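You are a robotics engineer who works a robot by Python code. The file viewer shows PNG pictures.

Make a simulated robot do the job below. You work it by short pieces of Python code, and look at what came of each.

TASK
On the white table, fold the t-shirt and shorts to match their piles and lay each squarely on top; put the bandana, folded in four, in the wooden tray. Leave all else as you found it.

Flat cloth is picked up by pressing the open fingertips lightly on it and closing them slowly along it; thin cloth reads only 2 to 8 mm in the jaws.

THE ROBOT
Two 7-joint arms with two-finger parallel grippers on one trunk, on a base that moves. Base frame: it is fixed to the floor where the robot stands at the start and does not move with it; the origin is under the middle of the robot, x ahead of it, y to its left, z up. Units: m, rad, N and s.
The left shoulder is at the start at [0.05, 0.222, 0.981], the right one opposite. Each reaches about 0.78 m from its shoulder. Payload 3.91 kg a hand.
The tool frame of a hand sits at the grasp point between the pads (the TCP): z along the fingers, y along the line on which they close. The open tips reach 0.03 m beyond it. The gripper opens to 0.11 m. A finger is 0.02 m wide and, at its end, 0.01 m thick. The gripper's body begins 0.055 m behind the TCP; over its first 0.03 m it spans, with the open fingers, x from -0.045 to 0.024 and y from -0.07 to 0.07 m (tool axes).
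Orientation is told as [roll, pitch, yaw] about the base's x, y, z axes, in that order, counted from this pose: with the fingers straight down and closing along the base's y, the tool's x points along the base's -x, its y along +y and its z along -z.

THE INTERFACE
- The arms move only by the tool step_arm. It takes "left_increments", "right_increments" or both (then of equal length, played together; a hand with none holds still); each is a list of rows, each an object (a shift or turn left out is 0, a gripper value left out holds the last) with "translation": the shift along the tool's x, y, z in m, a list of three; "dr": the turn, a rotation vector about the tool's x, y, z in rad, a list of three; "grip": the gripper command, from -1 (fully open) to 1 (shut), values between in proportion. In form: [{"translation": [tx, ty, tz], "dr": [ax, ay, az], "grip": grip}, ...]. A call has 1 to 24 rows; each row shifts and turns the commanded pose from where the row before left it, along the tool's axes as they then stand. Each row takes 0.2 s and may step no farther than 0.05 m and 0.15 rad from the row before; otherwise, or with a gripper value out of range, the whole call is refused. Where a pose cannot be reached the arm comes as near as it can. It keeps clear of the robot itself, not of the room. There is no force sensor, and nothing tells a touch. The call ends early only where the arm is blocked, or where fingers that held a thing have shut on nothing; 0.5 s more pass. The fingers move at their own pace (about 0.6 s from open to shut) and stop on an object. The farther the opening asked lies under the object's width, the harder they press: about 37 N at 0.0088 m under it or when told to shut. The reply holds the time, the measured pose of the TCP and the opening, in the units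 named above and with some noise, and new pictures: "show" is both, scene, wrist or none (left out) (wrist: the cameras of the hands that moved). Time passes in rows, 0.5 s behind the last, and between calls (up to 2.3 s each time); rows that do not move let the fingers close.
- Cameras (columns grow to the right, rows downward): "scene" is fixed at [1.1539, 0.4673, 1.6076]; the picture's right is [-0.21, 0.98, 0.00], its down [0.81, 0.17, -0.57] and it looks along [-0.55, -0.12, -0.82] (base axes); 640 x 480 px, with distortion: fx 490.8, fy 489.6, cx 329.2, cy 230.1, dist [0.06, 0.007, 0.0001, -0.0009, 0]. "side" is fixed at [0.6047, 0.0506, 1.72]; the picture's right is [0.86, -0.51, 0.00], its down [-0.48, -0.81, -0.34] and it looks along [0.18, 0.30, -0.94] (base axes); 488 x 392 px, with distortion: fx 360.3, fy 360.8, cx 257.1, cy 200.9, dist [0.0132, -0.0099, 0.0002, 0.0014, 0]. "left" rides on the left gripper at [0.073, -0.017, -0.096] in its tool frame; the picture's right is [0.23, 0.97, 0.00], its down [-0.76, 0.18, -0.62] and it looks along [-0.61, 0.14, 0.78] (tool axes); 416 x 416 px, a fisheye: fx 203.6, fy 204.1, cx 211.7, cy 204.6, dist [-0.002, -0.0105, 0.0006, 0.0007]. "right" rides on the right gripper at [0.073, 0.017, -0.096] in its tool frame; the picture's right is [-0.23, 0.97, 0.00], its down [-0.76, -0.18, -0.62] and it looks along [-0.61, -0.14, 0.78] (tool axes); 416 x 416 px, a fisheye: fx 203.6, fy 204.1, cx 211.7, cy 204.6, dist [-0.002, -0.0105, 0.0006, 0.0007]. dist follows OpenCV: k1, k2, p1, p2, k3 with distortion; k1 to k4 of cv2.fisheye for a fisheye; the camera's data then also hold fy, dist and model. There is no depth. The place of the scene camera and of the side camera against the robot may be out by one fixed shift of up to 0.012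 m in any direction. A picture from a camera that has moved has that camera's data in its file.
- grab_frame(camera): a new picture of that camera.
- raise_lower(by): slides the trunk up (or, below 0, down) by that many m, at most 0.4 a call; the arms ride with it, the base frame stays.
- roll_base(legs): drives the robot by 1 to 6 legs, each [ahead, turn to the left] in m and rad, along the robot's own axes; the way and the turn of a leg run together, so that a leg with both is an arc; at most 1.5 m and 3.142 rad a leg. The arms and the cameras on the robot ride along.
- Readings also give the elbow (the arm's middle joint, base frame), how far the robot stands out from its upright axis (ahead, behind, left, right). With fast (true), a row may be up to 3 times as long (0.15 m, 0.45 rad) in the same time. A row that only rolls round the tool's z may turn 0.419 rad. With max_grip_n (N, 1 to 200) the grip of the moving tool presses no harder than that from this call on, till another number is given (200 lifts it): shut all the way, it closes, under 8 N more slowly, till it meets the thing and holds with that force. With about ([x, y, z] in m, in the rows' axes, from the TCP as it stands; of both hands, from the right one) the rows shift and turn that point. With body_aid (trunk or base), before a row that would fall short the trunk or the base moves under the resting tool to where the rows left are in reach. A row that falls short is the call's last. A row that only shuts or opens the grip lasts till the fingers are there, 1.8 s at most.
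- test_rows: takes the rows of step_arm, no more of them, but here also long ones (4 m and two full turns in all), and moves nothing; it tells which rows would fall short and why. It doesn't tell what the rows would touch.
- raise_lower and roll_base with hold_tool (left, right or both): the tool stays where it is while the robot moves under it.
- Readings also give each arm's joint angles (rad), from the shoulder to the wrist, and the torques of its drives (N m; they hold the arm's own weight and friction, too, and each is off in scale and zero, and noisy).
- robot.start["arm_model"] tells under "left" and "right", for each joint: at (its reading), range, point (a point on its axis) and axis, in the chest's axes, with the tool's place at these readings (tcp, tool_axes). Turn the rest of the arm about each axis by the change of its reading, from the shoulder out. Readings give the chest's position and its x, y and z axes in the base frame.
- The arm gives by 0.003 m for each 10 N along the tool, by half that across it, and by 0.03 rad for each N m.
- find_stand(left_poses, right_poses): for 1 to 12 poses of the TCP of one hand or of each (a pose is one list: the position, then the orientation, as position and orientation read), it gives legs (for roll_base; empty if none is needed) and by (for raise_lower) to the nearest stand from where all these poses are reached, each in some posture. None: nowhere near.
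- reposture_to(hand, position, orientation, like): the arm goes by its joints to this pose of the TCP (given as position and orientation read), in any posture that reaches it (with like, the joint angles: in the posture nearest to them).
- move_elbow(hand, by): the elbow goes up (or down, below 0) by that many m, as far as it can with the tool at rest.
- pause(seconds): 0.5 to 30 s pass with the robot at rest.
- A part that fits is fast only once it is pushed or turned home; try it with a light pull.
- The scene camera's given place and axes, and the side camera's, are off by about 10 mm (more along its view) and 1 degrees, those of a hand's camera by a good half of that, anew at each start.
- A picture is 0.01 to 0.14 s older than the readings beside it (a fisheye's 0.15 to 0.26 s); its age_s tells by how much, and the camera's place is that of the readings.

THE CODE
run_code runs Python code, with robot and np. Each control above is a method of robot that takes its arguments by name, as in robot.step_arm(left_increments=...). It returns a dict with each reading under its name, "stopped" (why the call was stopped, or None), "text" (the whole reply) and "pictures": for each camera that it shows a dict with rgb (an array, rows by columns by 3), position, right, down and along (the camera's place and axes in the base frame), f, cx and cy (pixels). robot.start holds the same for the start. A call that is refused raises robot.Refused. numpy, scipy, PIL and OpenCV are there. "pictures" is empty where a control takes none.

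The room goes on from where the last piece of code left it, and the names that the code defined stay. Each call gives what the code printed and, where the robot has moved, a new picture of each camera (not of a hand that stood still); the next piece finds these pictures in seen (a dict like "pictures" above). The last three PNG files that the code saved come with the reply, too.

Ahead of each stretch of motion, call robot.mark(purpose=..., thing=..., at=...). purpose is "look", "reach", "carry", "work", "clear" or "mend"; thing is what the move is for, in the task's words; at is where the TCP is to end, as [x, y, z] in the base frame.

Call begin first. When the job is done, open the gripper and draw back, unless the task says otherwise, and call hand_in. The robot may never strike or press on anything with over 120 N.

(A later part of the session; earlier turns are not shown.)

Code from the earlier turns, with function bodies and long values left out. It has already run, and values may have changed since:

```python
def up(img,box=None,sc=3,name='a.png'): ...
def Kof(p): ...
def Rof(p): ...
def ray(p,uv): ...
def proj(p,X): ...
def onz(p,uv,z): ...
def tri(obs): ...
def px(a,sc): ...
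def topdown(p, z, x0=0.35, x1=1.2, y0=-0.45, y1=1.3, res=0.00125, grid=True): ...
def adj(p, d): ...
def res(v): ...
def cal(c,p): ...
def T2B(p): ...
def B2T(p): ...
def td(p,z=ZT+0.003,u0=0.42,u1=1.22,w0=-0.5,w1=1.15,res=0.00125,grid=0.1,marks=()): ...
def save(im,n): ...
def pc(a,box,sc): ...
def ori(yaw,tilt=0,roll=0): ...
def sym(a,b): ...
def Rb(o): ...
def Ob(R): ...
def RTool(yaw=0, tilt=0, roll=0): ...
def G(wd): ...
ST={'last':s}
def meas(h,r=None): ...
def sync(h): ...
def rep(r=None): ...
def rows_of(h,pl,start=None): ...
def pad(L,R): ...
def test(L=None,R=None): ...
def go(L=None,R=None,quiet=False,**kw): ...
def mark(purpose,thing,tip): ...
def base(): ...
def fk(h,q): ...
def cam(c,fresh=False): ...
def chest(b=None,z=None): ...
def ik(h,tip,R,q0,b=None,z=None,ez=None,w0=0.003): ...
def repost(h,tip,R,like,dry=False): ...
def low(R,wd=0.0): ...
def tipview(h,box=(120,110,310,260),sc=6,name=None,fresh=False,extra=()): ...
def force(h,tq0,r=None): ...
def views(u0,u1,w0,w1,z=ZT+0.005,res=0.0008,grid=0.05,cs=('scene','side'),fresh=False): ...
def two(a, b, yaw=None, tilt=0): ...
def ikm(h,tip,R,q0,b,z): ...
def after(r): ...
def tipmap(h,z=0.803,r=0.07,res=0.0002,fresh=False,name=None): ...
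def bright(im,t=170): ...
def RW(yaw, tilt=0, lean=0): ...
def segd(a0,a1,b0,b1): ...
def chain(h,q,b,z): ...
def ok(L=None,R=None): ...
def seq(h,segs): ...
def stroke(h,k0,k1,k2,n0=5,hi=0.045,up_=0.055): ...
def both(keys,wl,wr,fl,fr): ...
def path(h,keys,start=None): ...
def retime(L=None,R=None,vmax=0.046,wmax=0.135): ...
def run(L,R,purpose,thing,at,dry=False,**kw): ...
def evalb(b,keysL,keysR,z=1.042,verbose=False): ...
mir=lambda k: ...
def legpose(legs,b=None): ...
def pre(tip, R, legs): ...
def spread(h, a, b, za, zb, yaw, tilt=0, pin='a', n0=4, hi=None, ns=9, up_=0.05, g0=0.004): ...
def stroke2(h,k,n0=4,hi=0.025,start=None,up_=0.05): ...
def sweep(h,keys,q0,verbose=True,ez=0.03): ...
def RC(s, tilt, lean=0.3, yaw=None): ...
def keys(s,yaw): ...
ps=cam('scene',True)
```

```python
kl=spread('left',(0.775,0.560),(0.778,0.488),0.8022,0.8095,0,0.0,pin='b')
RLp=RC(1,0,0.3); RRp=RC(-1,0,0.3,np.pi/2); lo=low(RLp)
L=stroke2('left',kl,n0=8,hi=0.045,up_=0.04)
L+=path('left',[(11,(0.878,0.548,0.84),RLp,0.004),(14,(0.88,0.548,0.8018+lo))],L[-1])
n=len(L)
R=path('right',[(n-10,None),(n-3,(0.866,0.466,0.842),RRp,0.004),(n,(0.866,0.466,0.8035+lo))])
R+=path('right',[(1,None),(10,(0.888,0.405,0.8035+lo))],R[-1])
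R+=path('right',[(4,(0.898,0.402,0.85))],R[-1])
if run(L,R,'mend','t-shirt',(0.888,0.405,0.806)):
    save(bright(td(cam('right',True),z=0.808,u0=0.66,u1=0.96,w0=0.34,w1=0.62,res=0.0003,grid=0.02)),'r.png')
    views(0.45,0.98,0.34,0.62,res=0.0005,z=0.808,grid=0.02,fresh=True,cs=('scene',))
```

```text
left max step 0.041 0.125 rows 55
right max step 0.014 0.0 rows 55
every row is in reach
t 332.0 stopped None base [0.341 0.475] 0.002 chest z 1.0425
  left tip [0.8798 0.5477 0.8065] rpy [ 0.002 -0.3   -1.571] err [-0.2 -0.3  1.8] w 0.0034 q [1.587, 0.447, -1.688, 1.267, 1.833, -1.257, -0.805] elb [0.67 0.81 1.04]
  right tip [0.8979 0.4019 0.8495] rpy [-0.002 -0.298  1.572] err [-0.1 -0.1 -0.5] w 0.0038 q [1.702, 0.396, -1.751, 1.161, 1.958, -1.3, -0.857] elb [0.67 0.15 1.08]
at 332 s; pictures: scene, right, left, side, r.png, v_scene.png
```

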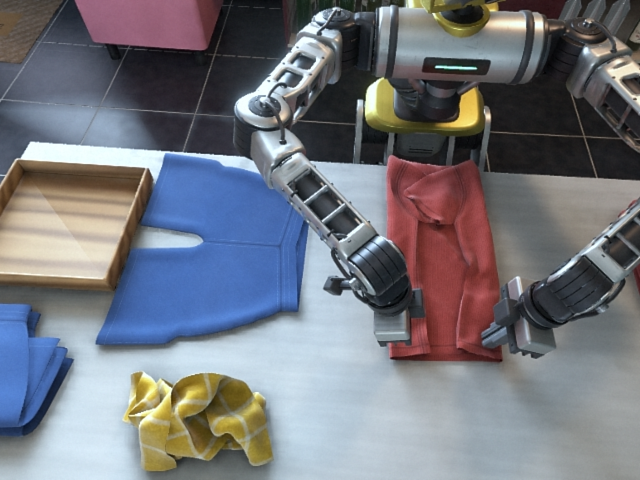

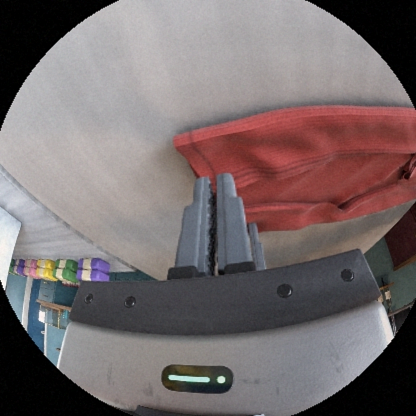

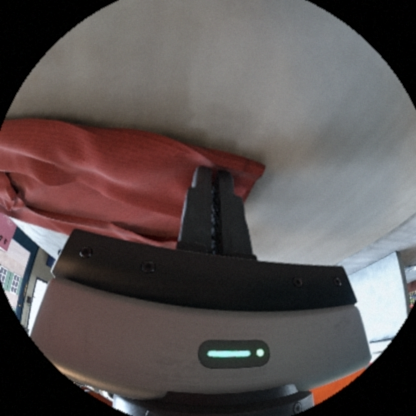

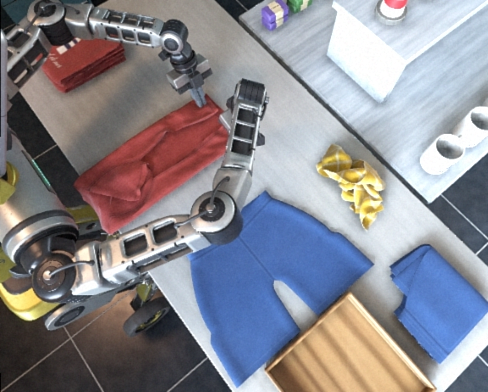

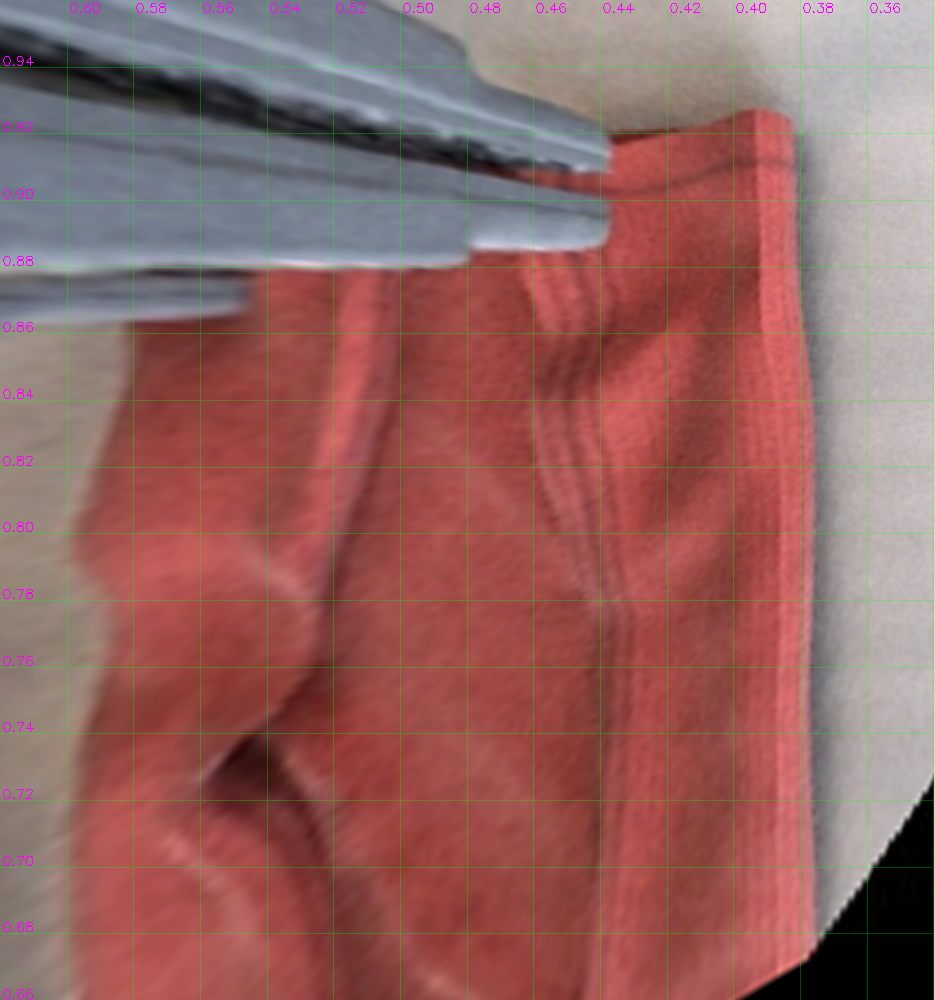

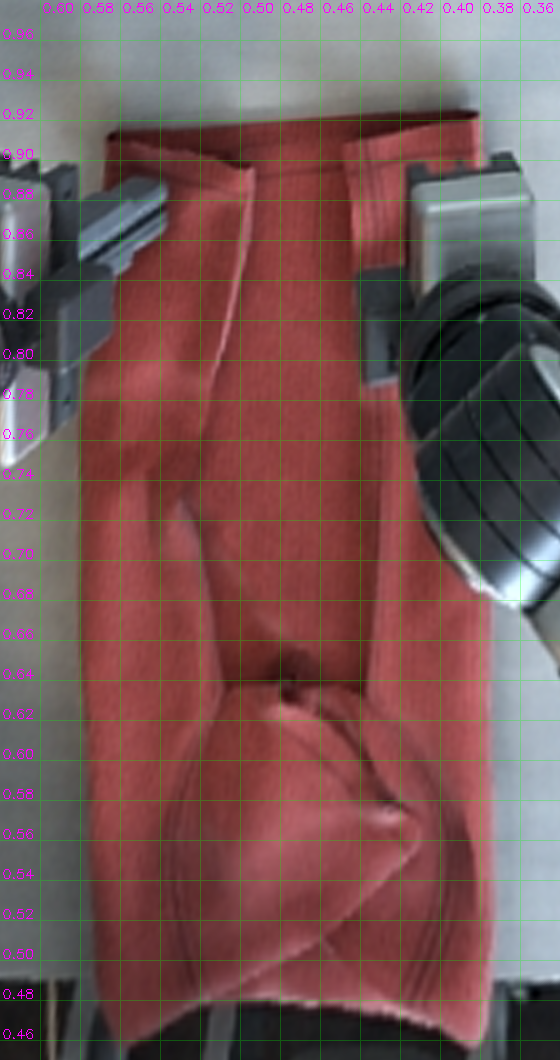

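```python
lo=low(RLp)
L=seq('left',[[(2,(0.881,0.546,0.826),RLp,0.015),(4,(0.884,0.543,0.826),RLp,0.032),(7,(0.884,0.543,0.8022+lo))],[(1,None),(8,(0.870,0.543,0.8022+lo),RLp,0.0),(10,None)]])
R=seq('right',[[(4,(0.892,0.405,0.826),RRp,0.032),(7,(0.892,0.405,0.8022+lo))],[(1,None),(8,(0.878,0.405,0.8022+lo),RRp,0.0),(10,None)]])
if run(L,R,'reach','t-shirt',(0.870,0.543,0.806)):
    up(bright(cam('left',True)['rgb']),(100,100,320,260),4.5,'l.png'); up(bright(cam('right',True)['rgb']),(100,100,320,260),4.5,'r.png')
```

```text
left max step 0.013 0.0 rows 17
right max step 0.008 0.0 rows 17
every row is in reach
t 336.4 stopped None base [0.341 0.475] 0.002 chest z 1.0423
  left tip [0.8707 0.5426 0.8068] rpy [ 0.007 -0.304 -1.573] err [ 0.7 -0.4  1.6] w 0.0028 q [1.597, 0.461, -1.702, 1.325, 1.827, -1.232, -0.764] elb [0.67 0.81 1.05]
  right tip [0.8788 0.4053 0.8072] rpy [-0.005 -0.305  1.572] err [0.8 0.3 2. ] w 0.002 q [1.651, 0.442, -1.796, 1.283, 1.915, -1.187, -0.801] elb [0.67 0.14 1.06]
at 336 s; pictures: scene, right, left, side, l.png, r.png
```

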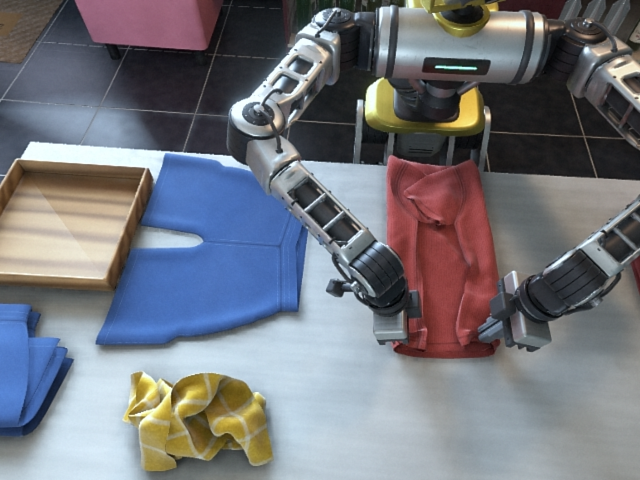

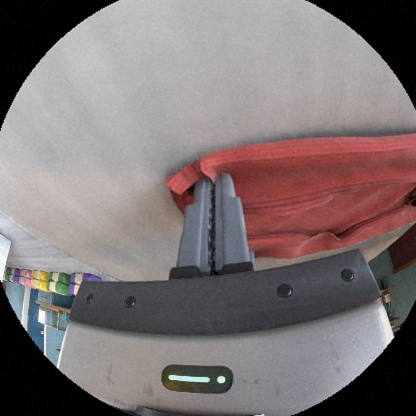

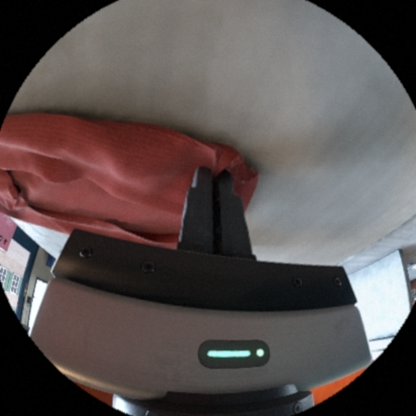

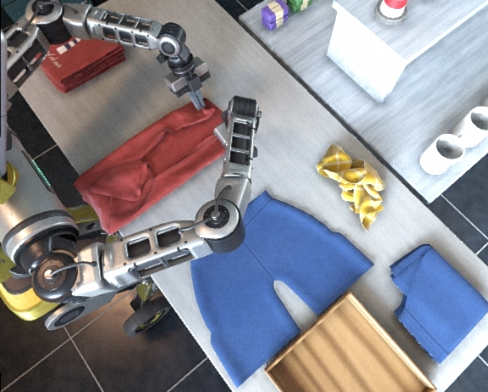

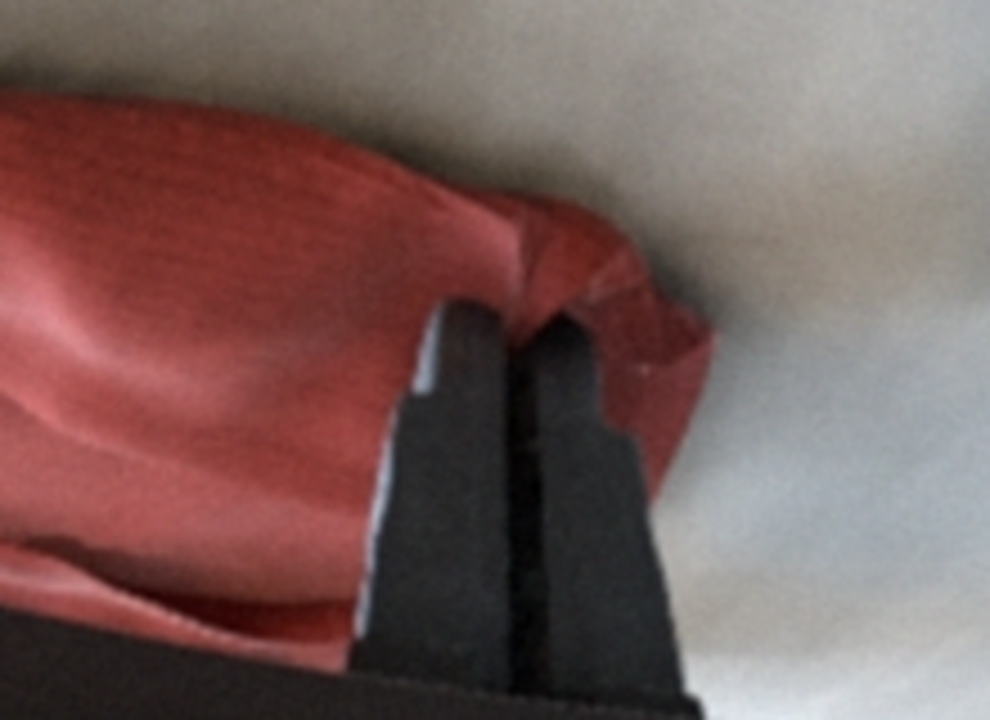

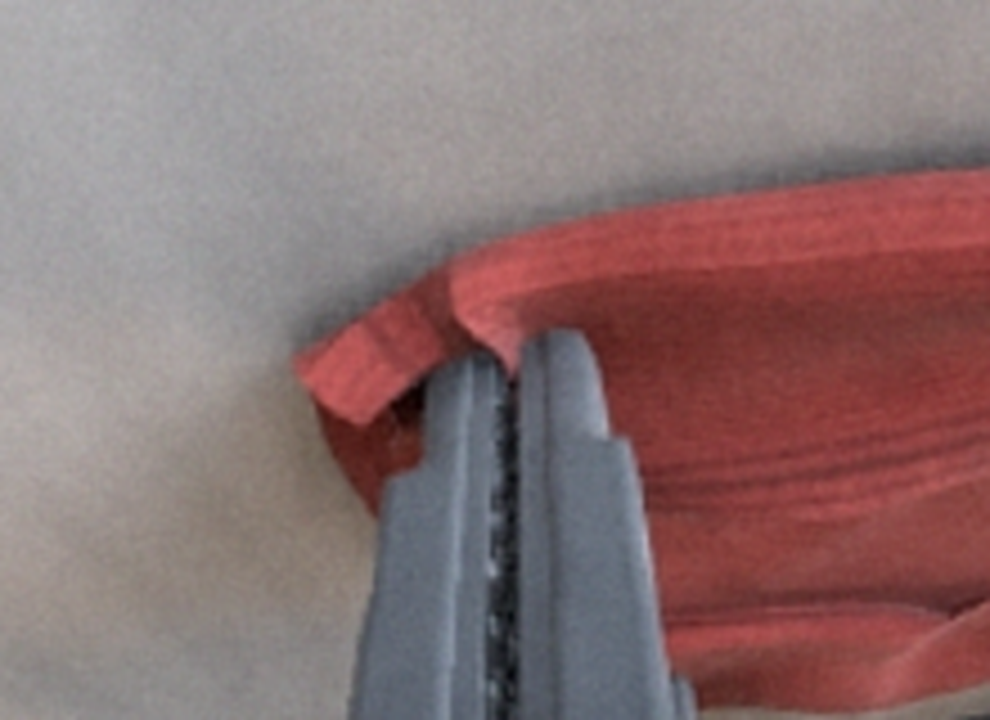

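```python
L=path('left',[(3,(0.877,0.545,0.812),RC(1,0)),(9,(0.845,0.547,0.872),RC(1,0.05))])
R=path('right',[(3,(0.885,0.403,0.812),RC(-1,0,0.3,np.pi/2)),(9,(0.851,0.402,0.872),RC(-1,0.05,0.3,np.pi/2))])
if run(L,R,'work','t-shirt',(0.494,0.547,0.82)):
    up(bright(cam('left',True)['rgb']),None,2,'l.png'); up(bright(cam('right',True)['rgb']),None,2,'r.png')
    up(cam('scene',True)['rgb'],(340,140,580,380),4,'s.png')
```

```text
left max step 0.014 0.008 rows 9
right max step 0.015 0.008 rows 9
every row is in reach
t 338.6 stopped None base [0.341 0.475] 0.002 chest z 1.0424
  left tip [0.8448 0.5469 0.8723] rpy [ 0.051 -0.298 -1.585] err [-0.2 -0.1  0.3] w 0.0028 q [1.733, 0.552, -1.676, 1.518, 1.848, -1.288, -0.644] elb [0.65 0.83 1.08]
  right tip [0.8501 0.4017 0.8715] rpy [-0.052 -0.3    1.584] err [-0.9 -0.3 -0.5] w 0.002 q [1.799, 0.538, -1.778, 1.501, 1.918, -1.227, -0.667] elb [0.65 0.12 1.1 ]
at 339 s; pictures: scene, right, left, side, l.png, r.png, s.png
```

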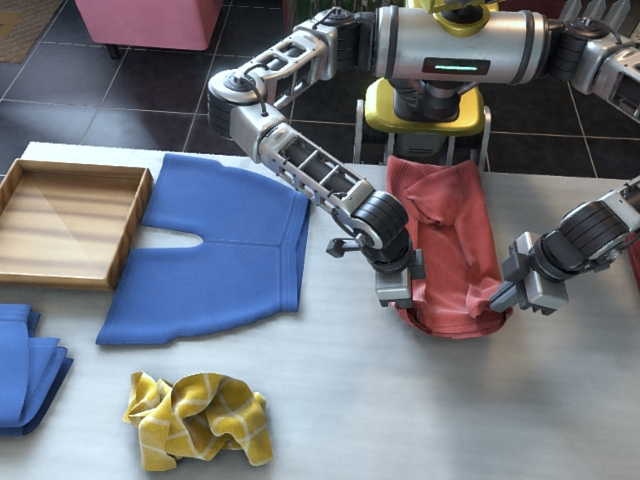

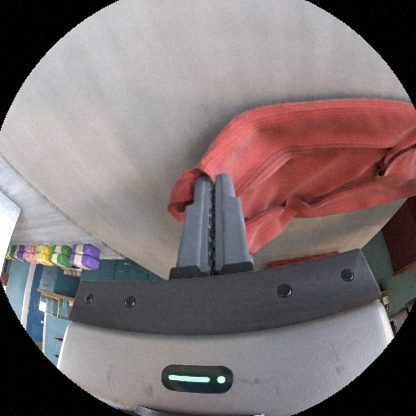

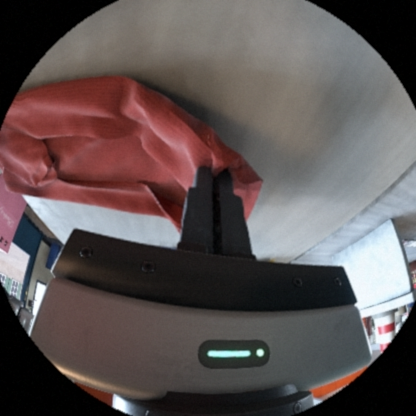

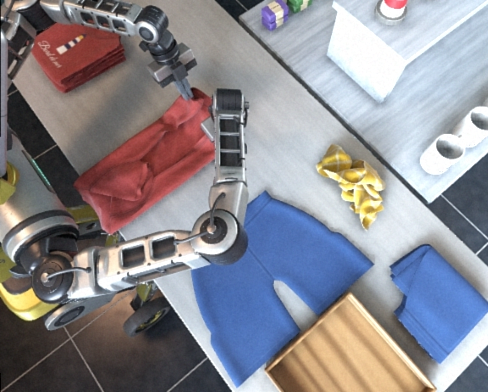

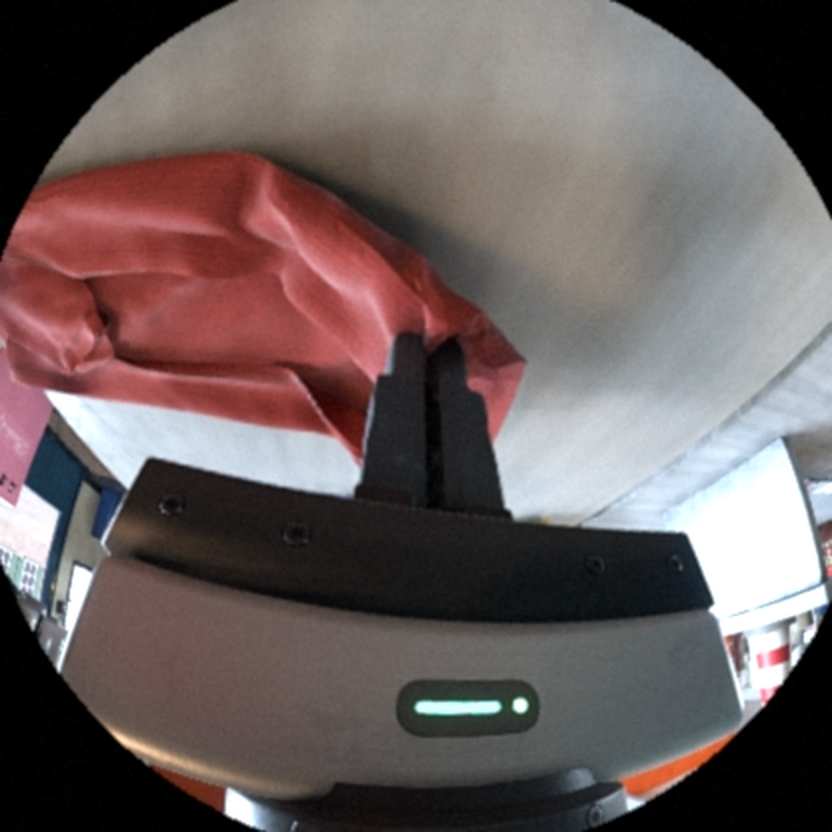

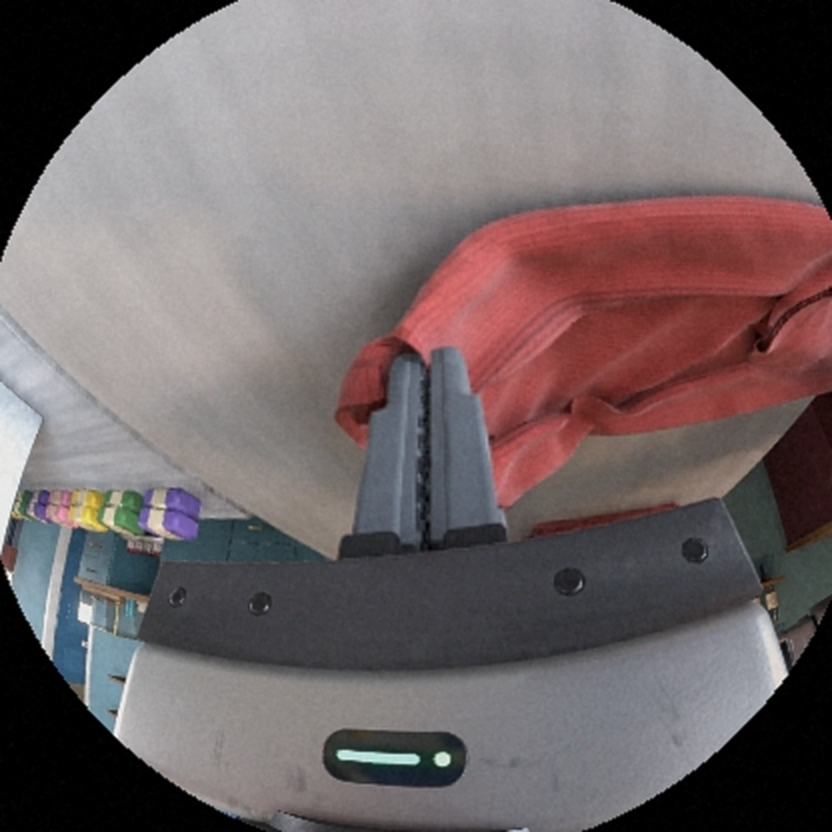

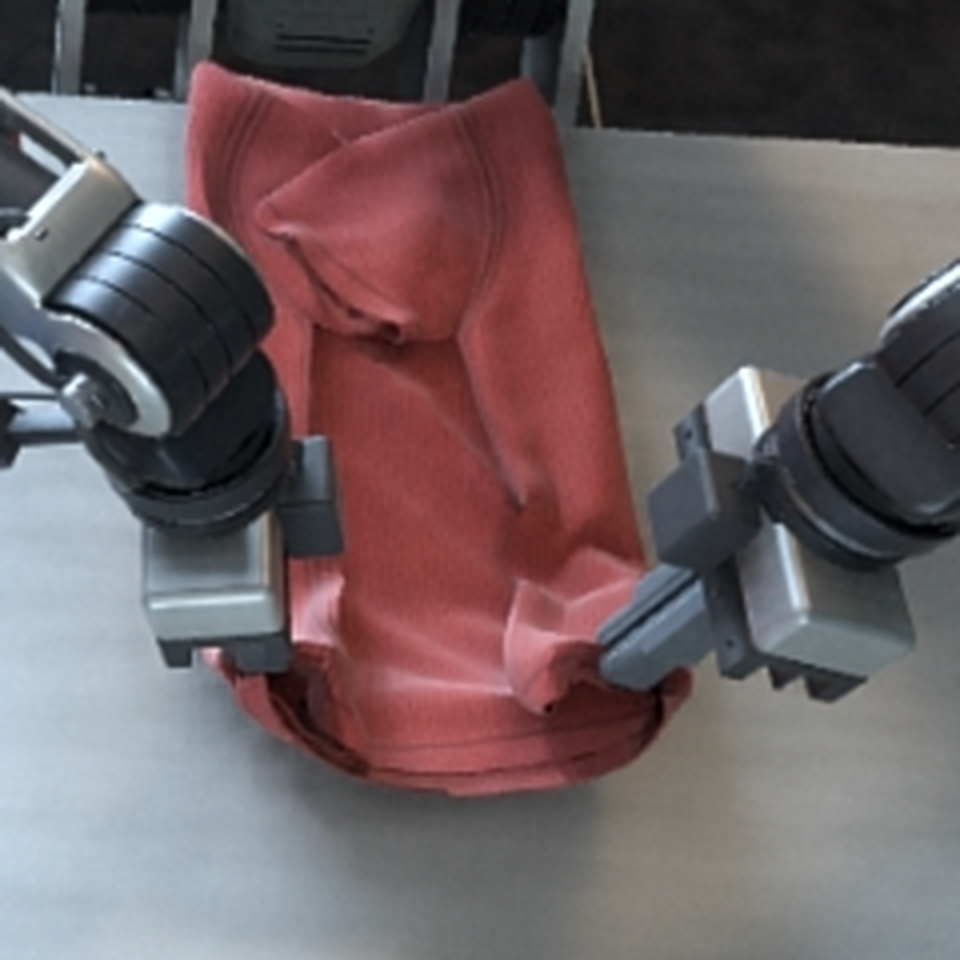

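```python
PR=np.pi/2
L=path('left',[(6,(0.775,0.559,0.935),RC(1,0.15)),(13,(0.665,0.559,0.985),RC(1,0.42))])
R=path('right',[(6,(0.779,0.391,0.938),RC(-1,0.15,0.3,PR)),(13,(0.665,0.391,0.99),RC(-1,0.42,0.3,PR))])
if run(L,R,'work','t-shirt',(0.494,0.547,0.82)):
    up(bright(cam('left',True)['rgb']),None,2,'l.png'); up(bright(cam('right',True)['rgb']),None,2,'r.png')
    up(cam('scene',True)['rgb'],(340,60,580,320),4,'s.png')
```

```text
left max step 0.02 0.039 rows 13
right max step 0.021 0.039 rows 13
every row is in reach
t 341.9 stopped None base [0.341 0.475] 0.002 chest z 1.0434
  left tip [0.6647 0.5587 0.9842] rpy [ 0.433 -0.269 -1.692] err [-0.3 -0.3 -0.8] w 0.0028 q [2.128, 0.869, -1.506, 2.431, 1.763, -1.316, -0.007] elb [0.57 0.91 1.15]
  right tip [0.6644 0.3912 0.9889] rpy [-0.433 -0.271  1.691] err [-0.6  0.2 -1.1] w 0.002 q [2.257, 0.857, -1.62, 2.424, 1.806, -1.248, -0.005] elb [0.56 0.04 1.18]
at 343 s; pictures: scene, right, left, side, l.png, r.png, s.png
```

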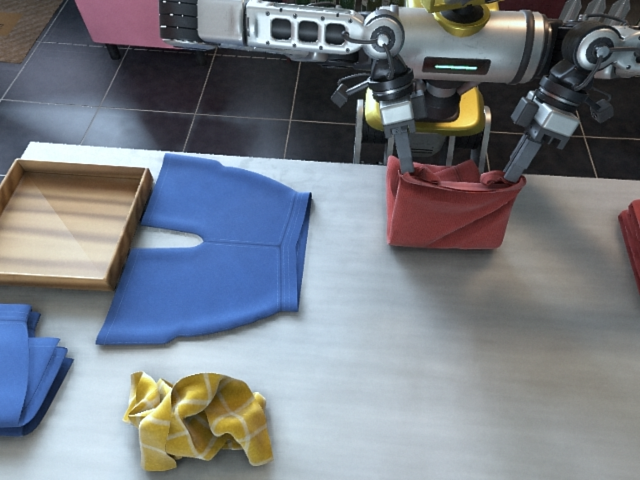

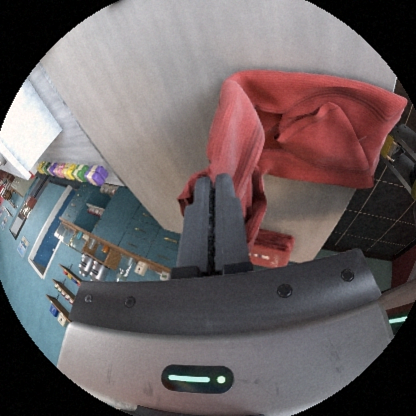

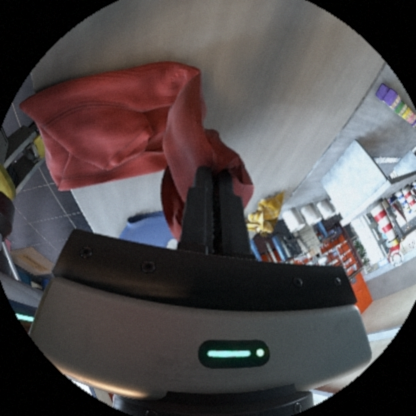

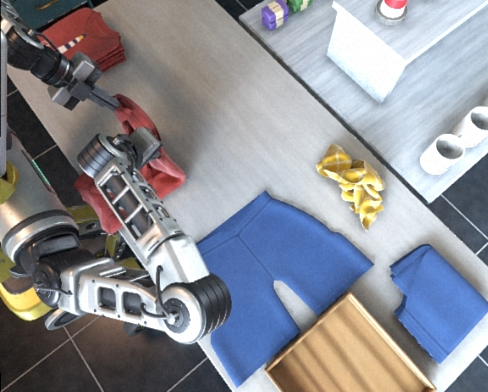

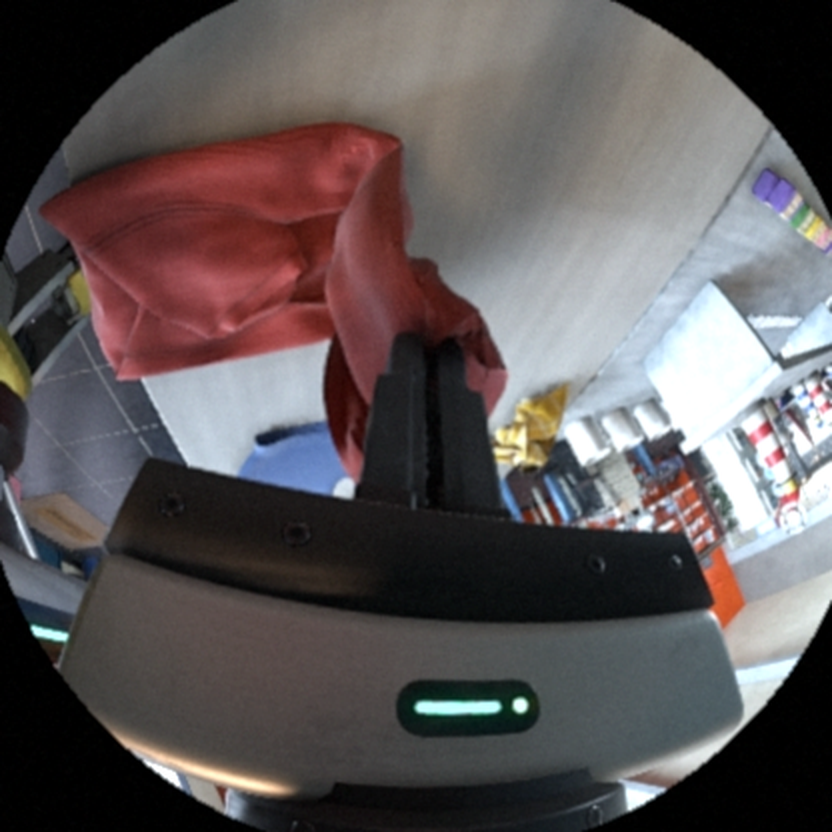

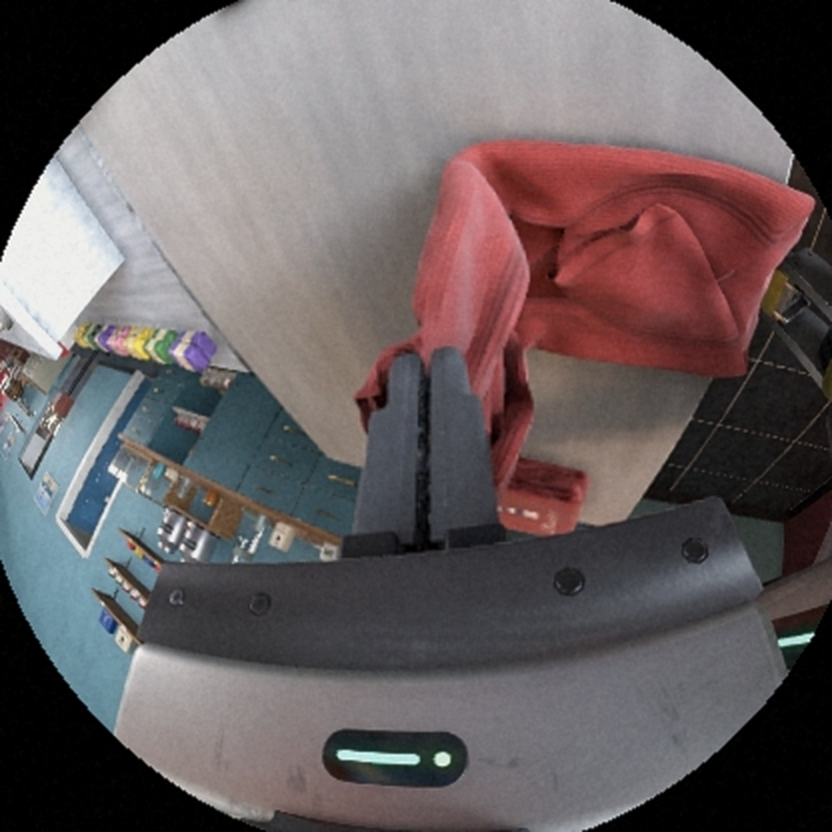

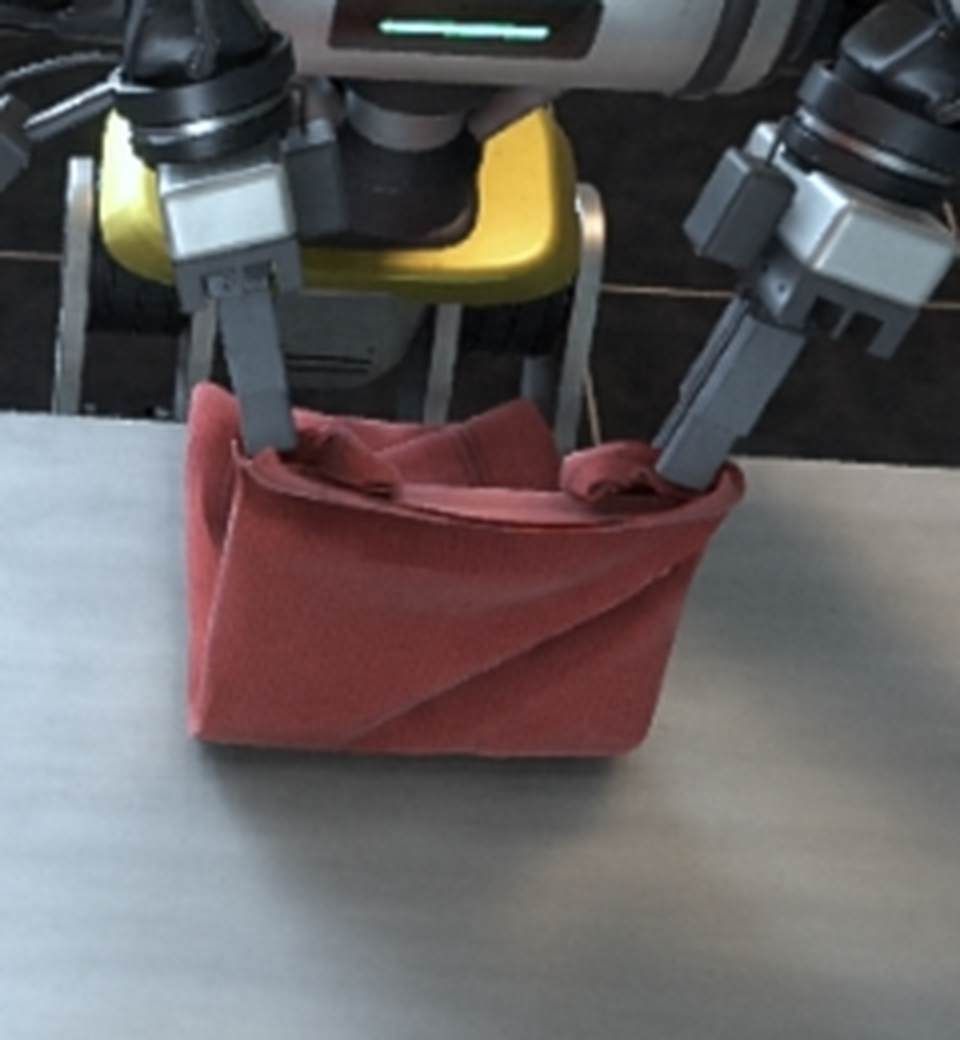

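```python
mark('work','t-shirt',(0.665,0.559,0.985))
r=robot.roll_base(legs=[[-0.31,0.0]],hold_tool='both')
print(r['text'][:300]); after(r)
views(0.40,0.8,0.3,0.66,res=0.0005,z=0.806,fresh=True,cs=('side',))
up(bright(cam('left',True)['rgb']),None,2,'l.png'); up(bright(cam('right',True)['rgb']),None,2,'r.png')
```

```text
time_s: 349.2
left_position: [0.5662, 0.658, 1.0107]
left_orientation: [0.44, -0.269, -1.548]
left_gripper_width: 0.0028
left_joint angles: [1.834, 0.403, -1.576, 1.107, 1.707, -1.258, -0.918]
left_joint torques: [14.85, -0.35, 5.06, -0.77, -0.05, 0.4, -0.05]
left_elbow: [0.236, 0.836, 1.117]
right_
t 349.2 stopped None base [0.037 0.473] 0.001 chest z 1.0434
  left tip [0.6692 0.5581 0.9845] rpy [ 0.44  -0.269 -1.697] err [0. 0. 0.] w 0.0028 q [1.834, 0.403, -1.576, 1.107, 1.707, -1.258, -0.918] elb [0.36 0.79 1.12]
  right tip [0.6682 0.3908 0.989 ] rpy [-0.438 -0.271  1.692] err [0. 0. 0.] w 0.002 q [1.894, 0.396, -1.669, 1.11, 1.782, -1.218, -0.902] elb [0.36 0.15 1.13]
at 349 s; pictures: scene, right, left, side, v_side.png, l.png, r.png
```

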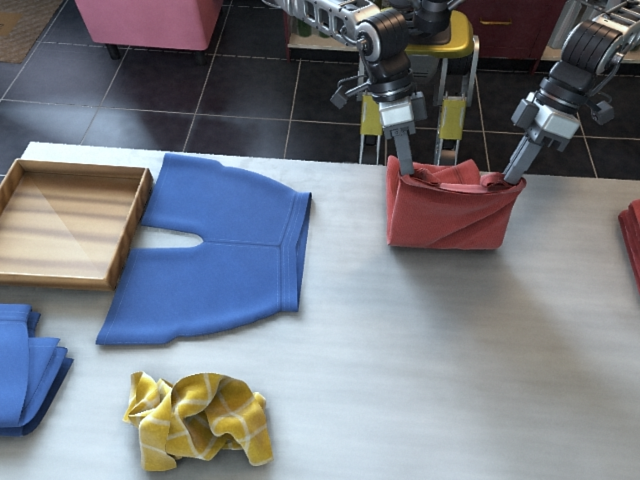

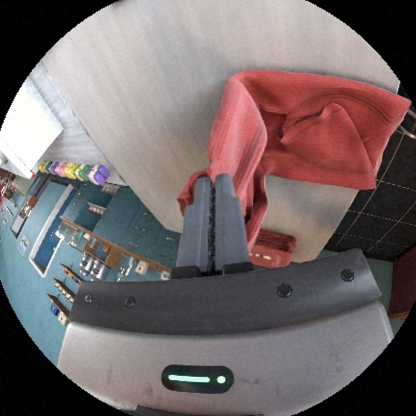

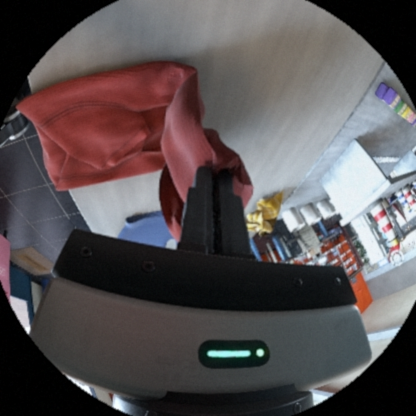

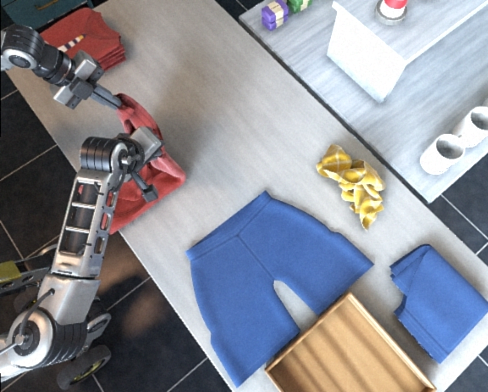

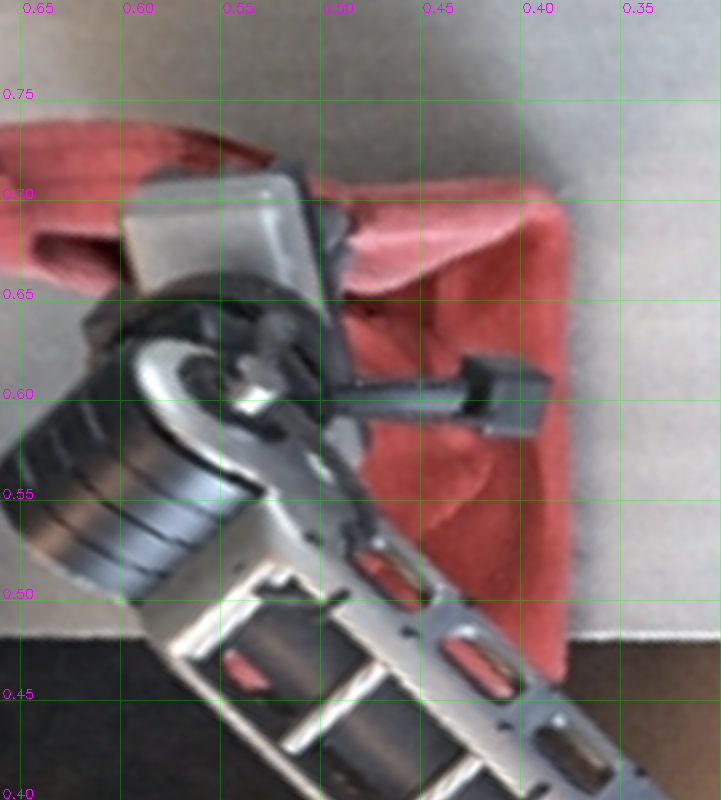

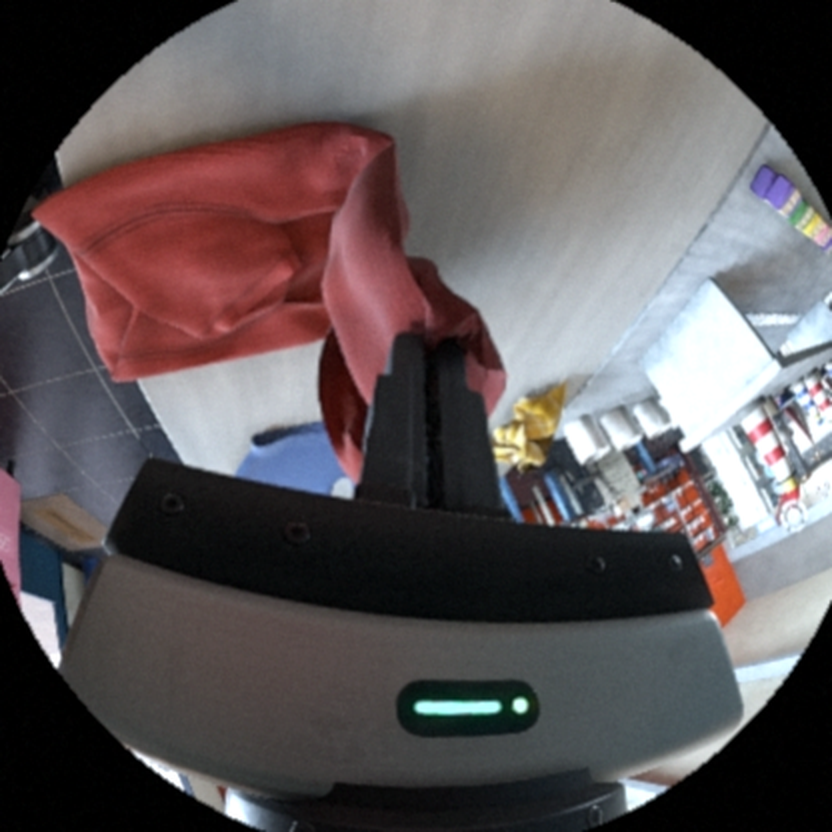

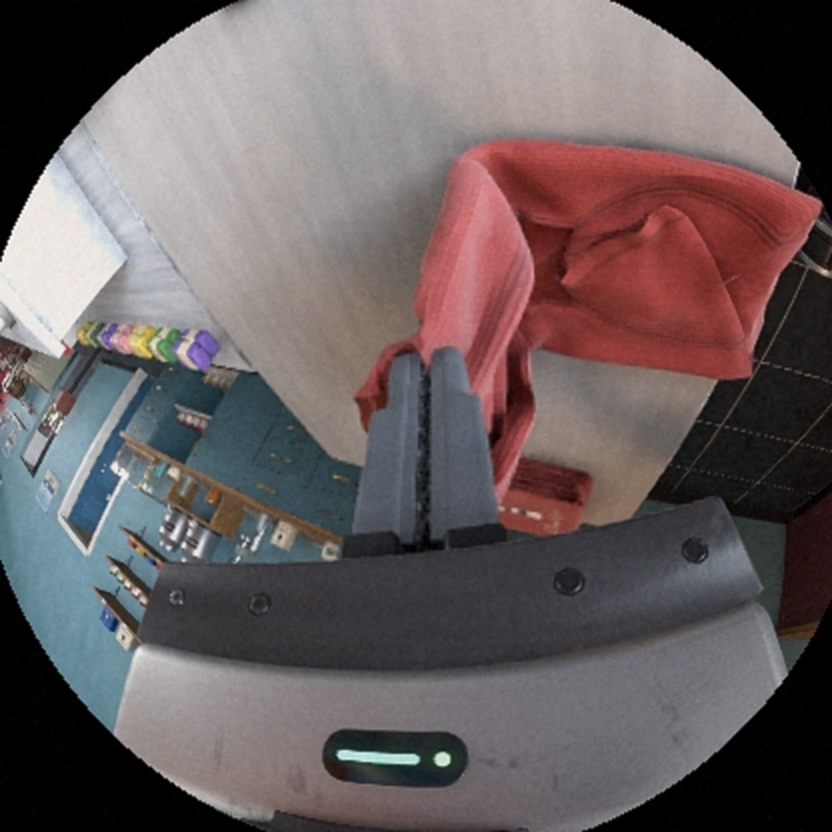

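```python
L=path('left',[(6,(0.585,0.554,0.935),RC(1,0.85)),(11,(0.528,0.549,0.868),RC(1,1.2)),(16,(0.500,0.547,0.832),RC(1,1.45))])
R=path('right',[(6,(0.582,0.396,0.938),RC(-1,0.85,0.3,PR)),(11,(0.522,0.401,0.869),RC(-1,1.2,0.3,PR)),(16,(0.494,0.403,0.832),RC(-1,1.45,0.3,PR))])
if run(L,R,'work','t-shirt',(0.5,0.547,0.832)):
    views(0.40,0.8,0.3,0.66,res=0.0005,z=0.812,grid=0.02,fresh=True,cs=('side','scene'))
    a=bright(cam('left',True)['rgb']);b=bright(cam('right',True)['rgb'])
    up(np.hstack([a,b]),None,2,'lr.png')
```

```text
left max step 0.021 0.071 rows 16
right max step 0.022 0.072 rows 16
every row is in reach
t 353.1 stopped None base [0.037 0.473] 0.001 chest z 1.0436
  left tip [0.4997 0.5473 0.8321] rpy [ 1.456 -0.033 -1.87 ] err [-0.3  0.3  0.1] w 0.0027 q [1.203, 0.756, -1.972, 2.251, -0.6, -1.321, 0.314] elb [0.3  0.88 0.95]
  right tip [0.494  0.4026 0.8314] rpy [-1.457 -0.037  1.867] err [ 0.  -0.4 -0.6] w 0.002 q [1.311, 0.681, -2.107, 2.258, -0.571, -1.429, 0.396] elb [0.32 0.08 0.97]
at 354 s; pictures: scene, right, left, side, v_side.png, v_scene.png, lr.png
```

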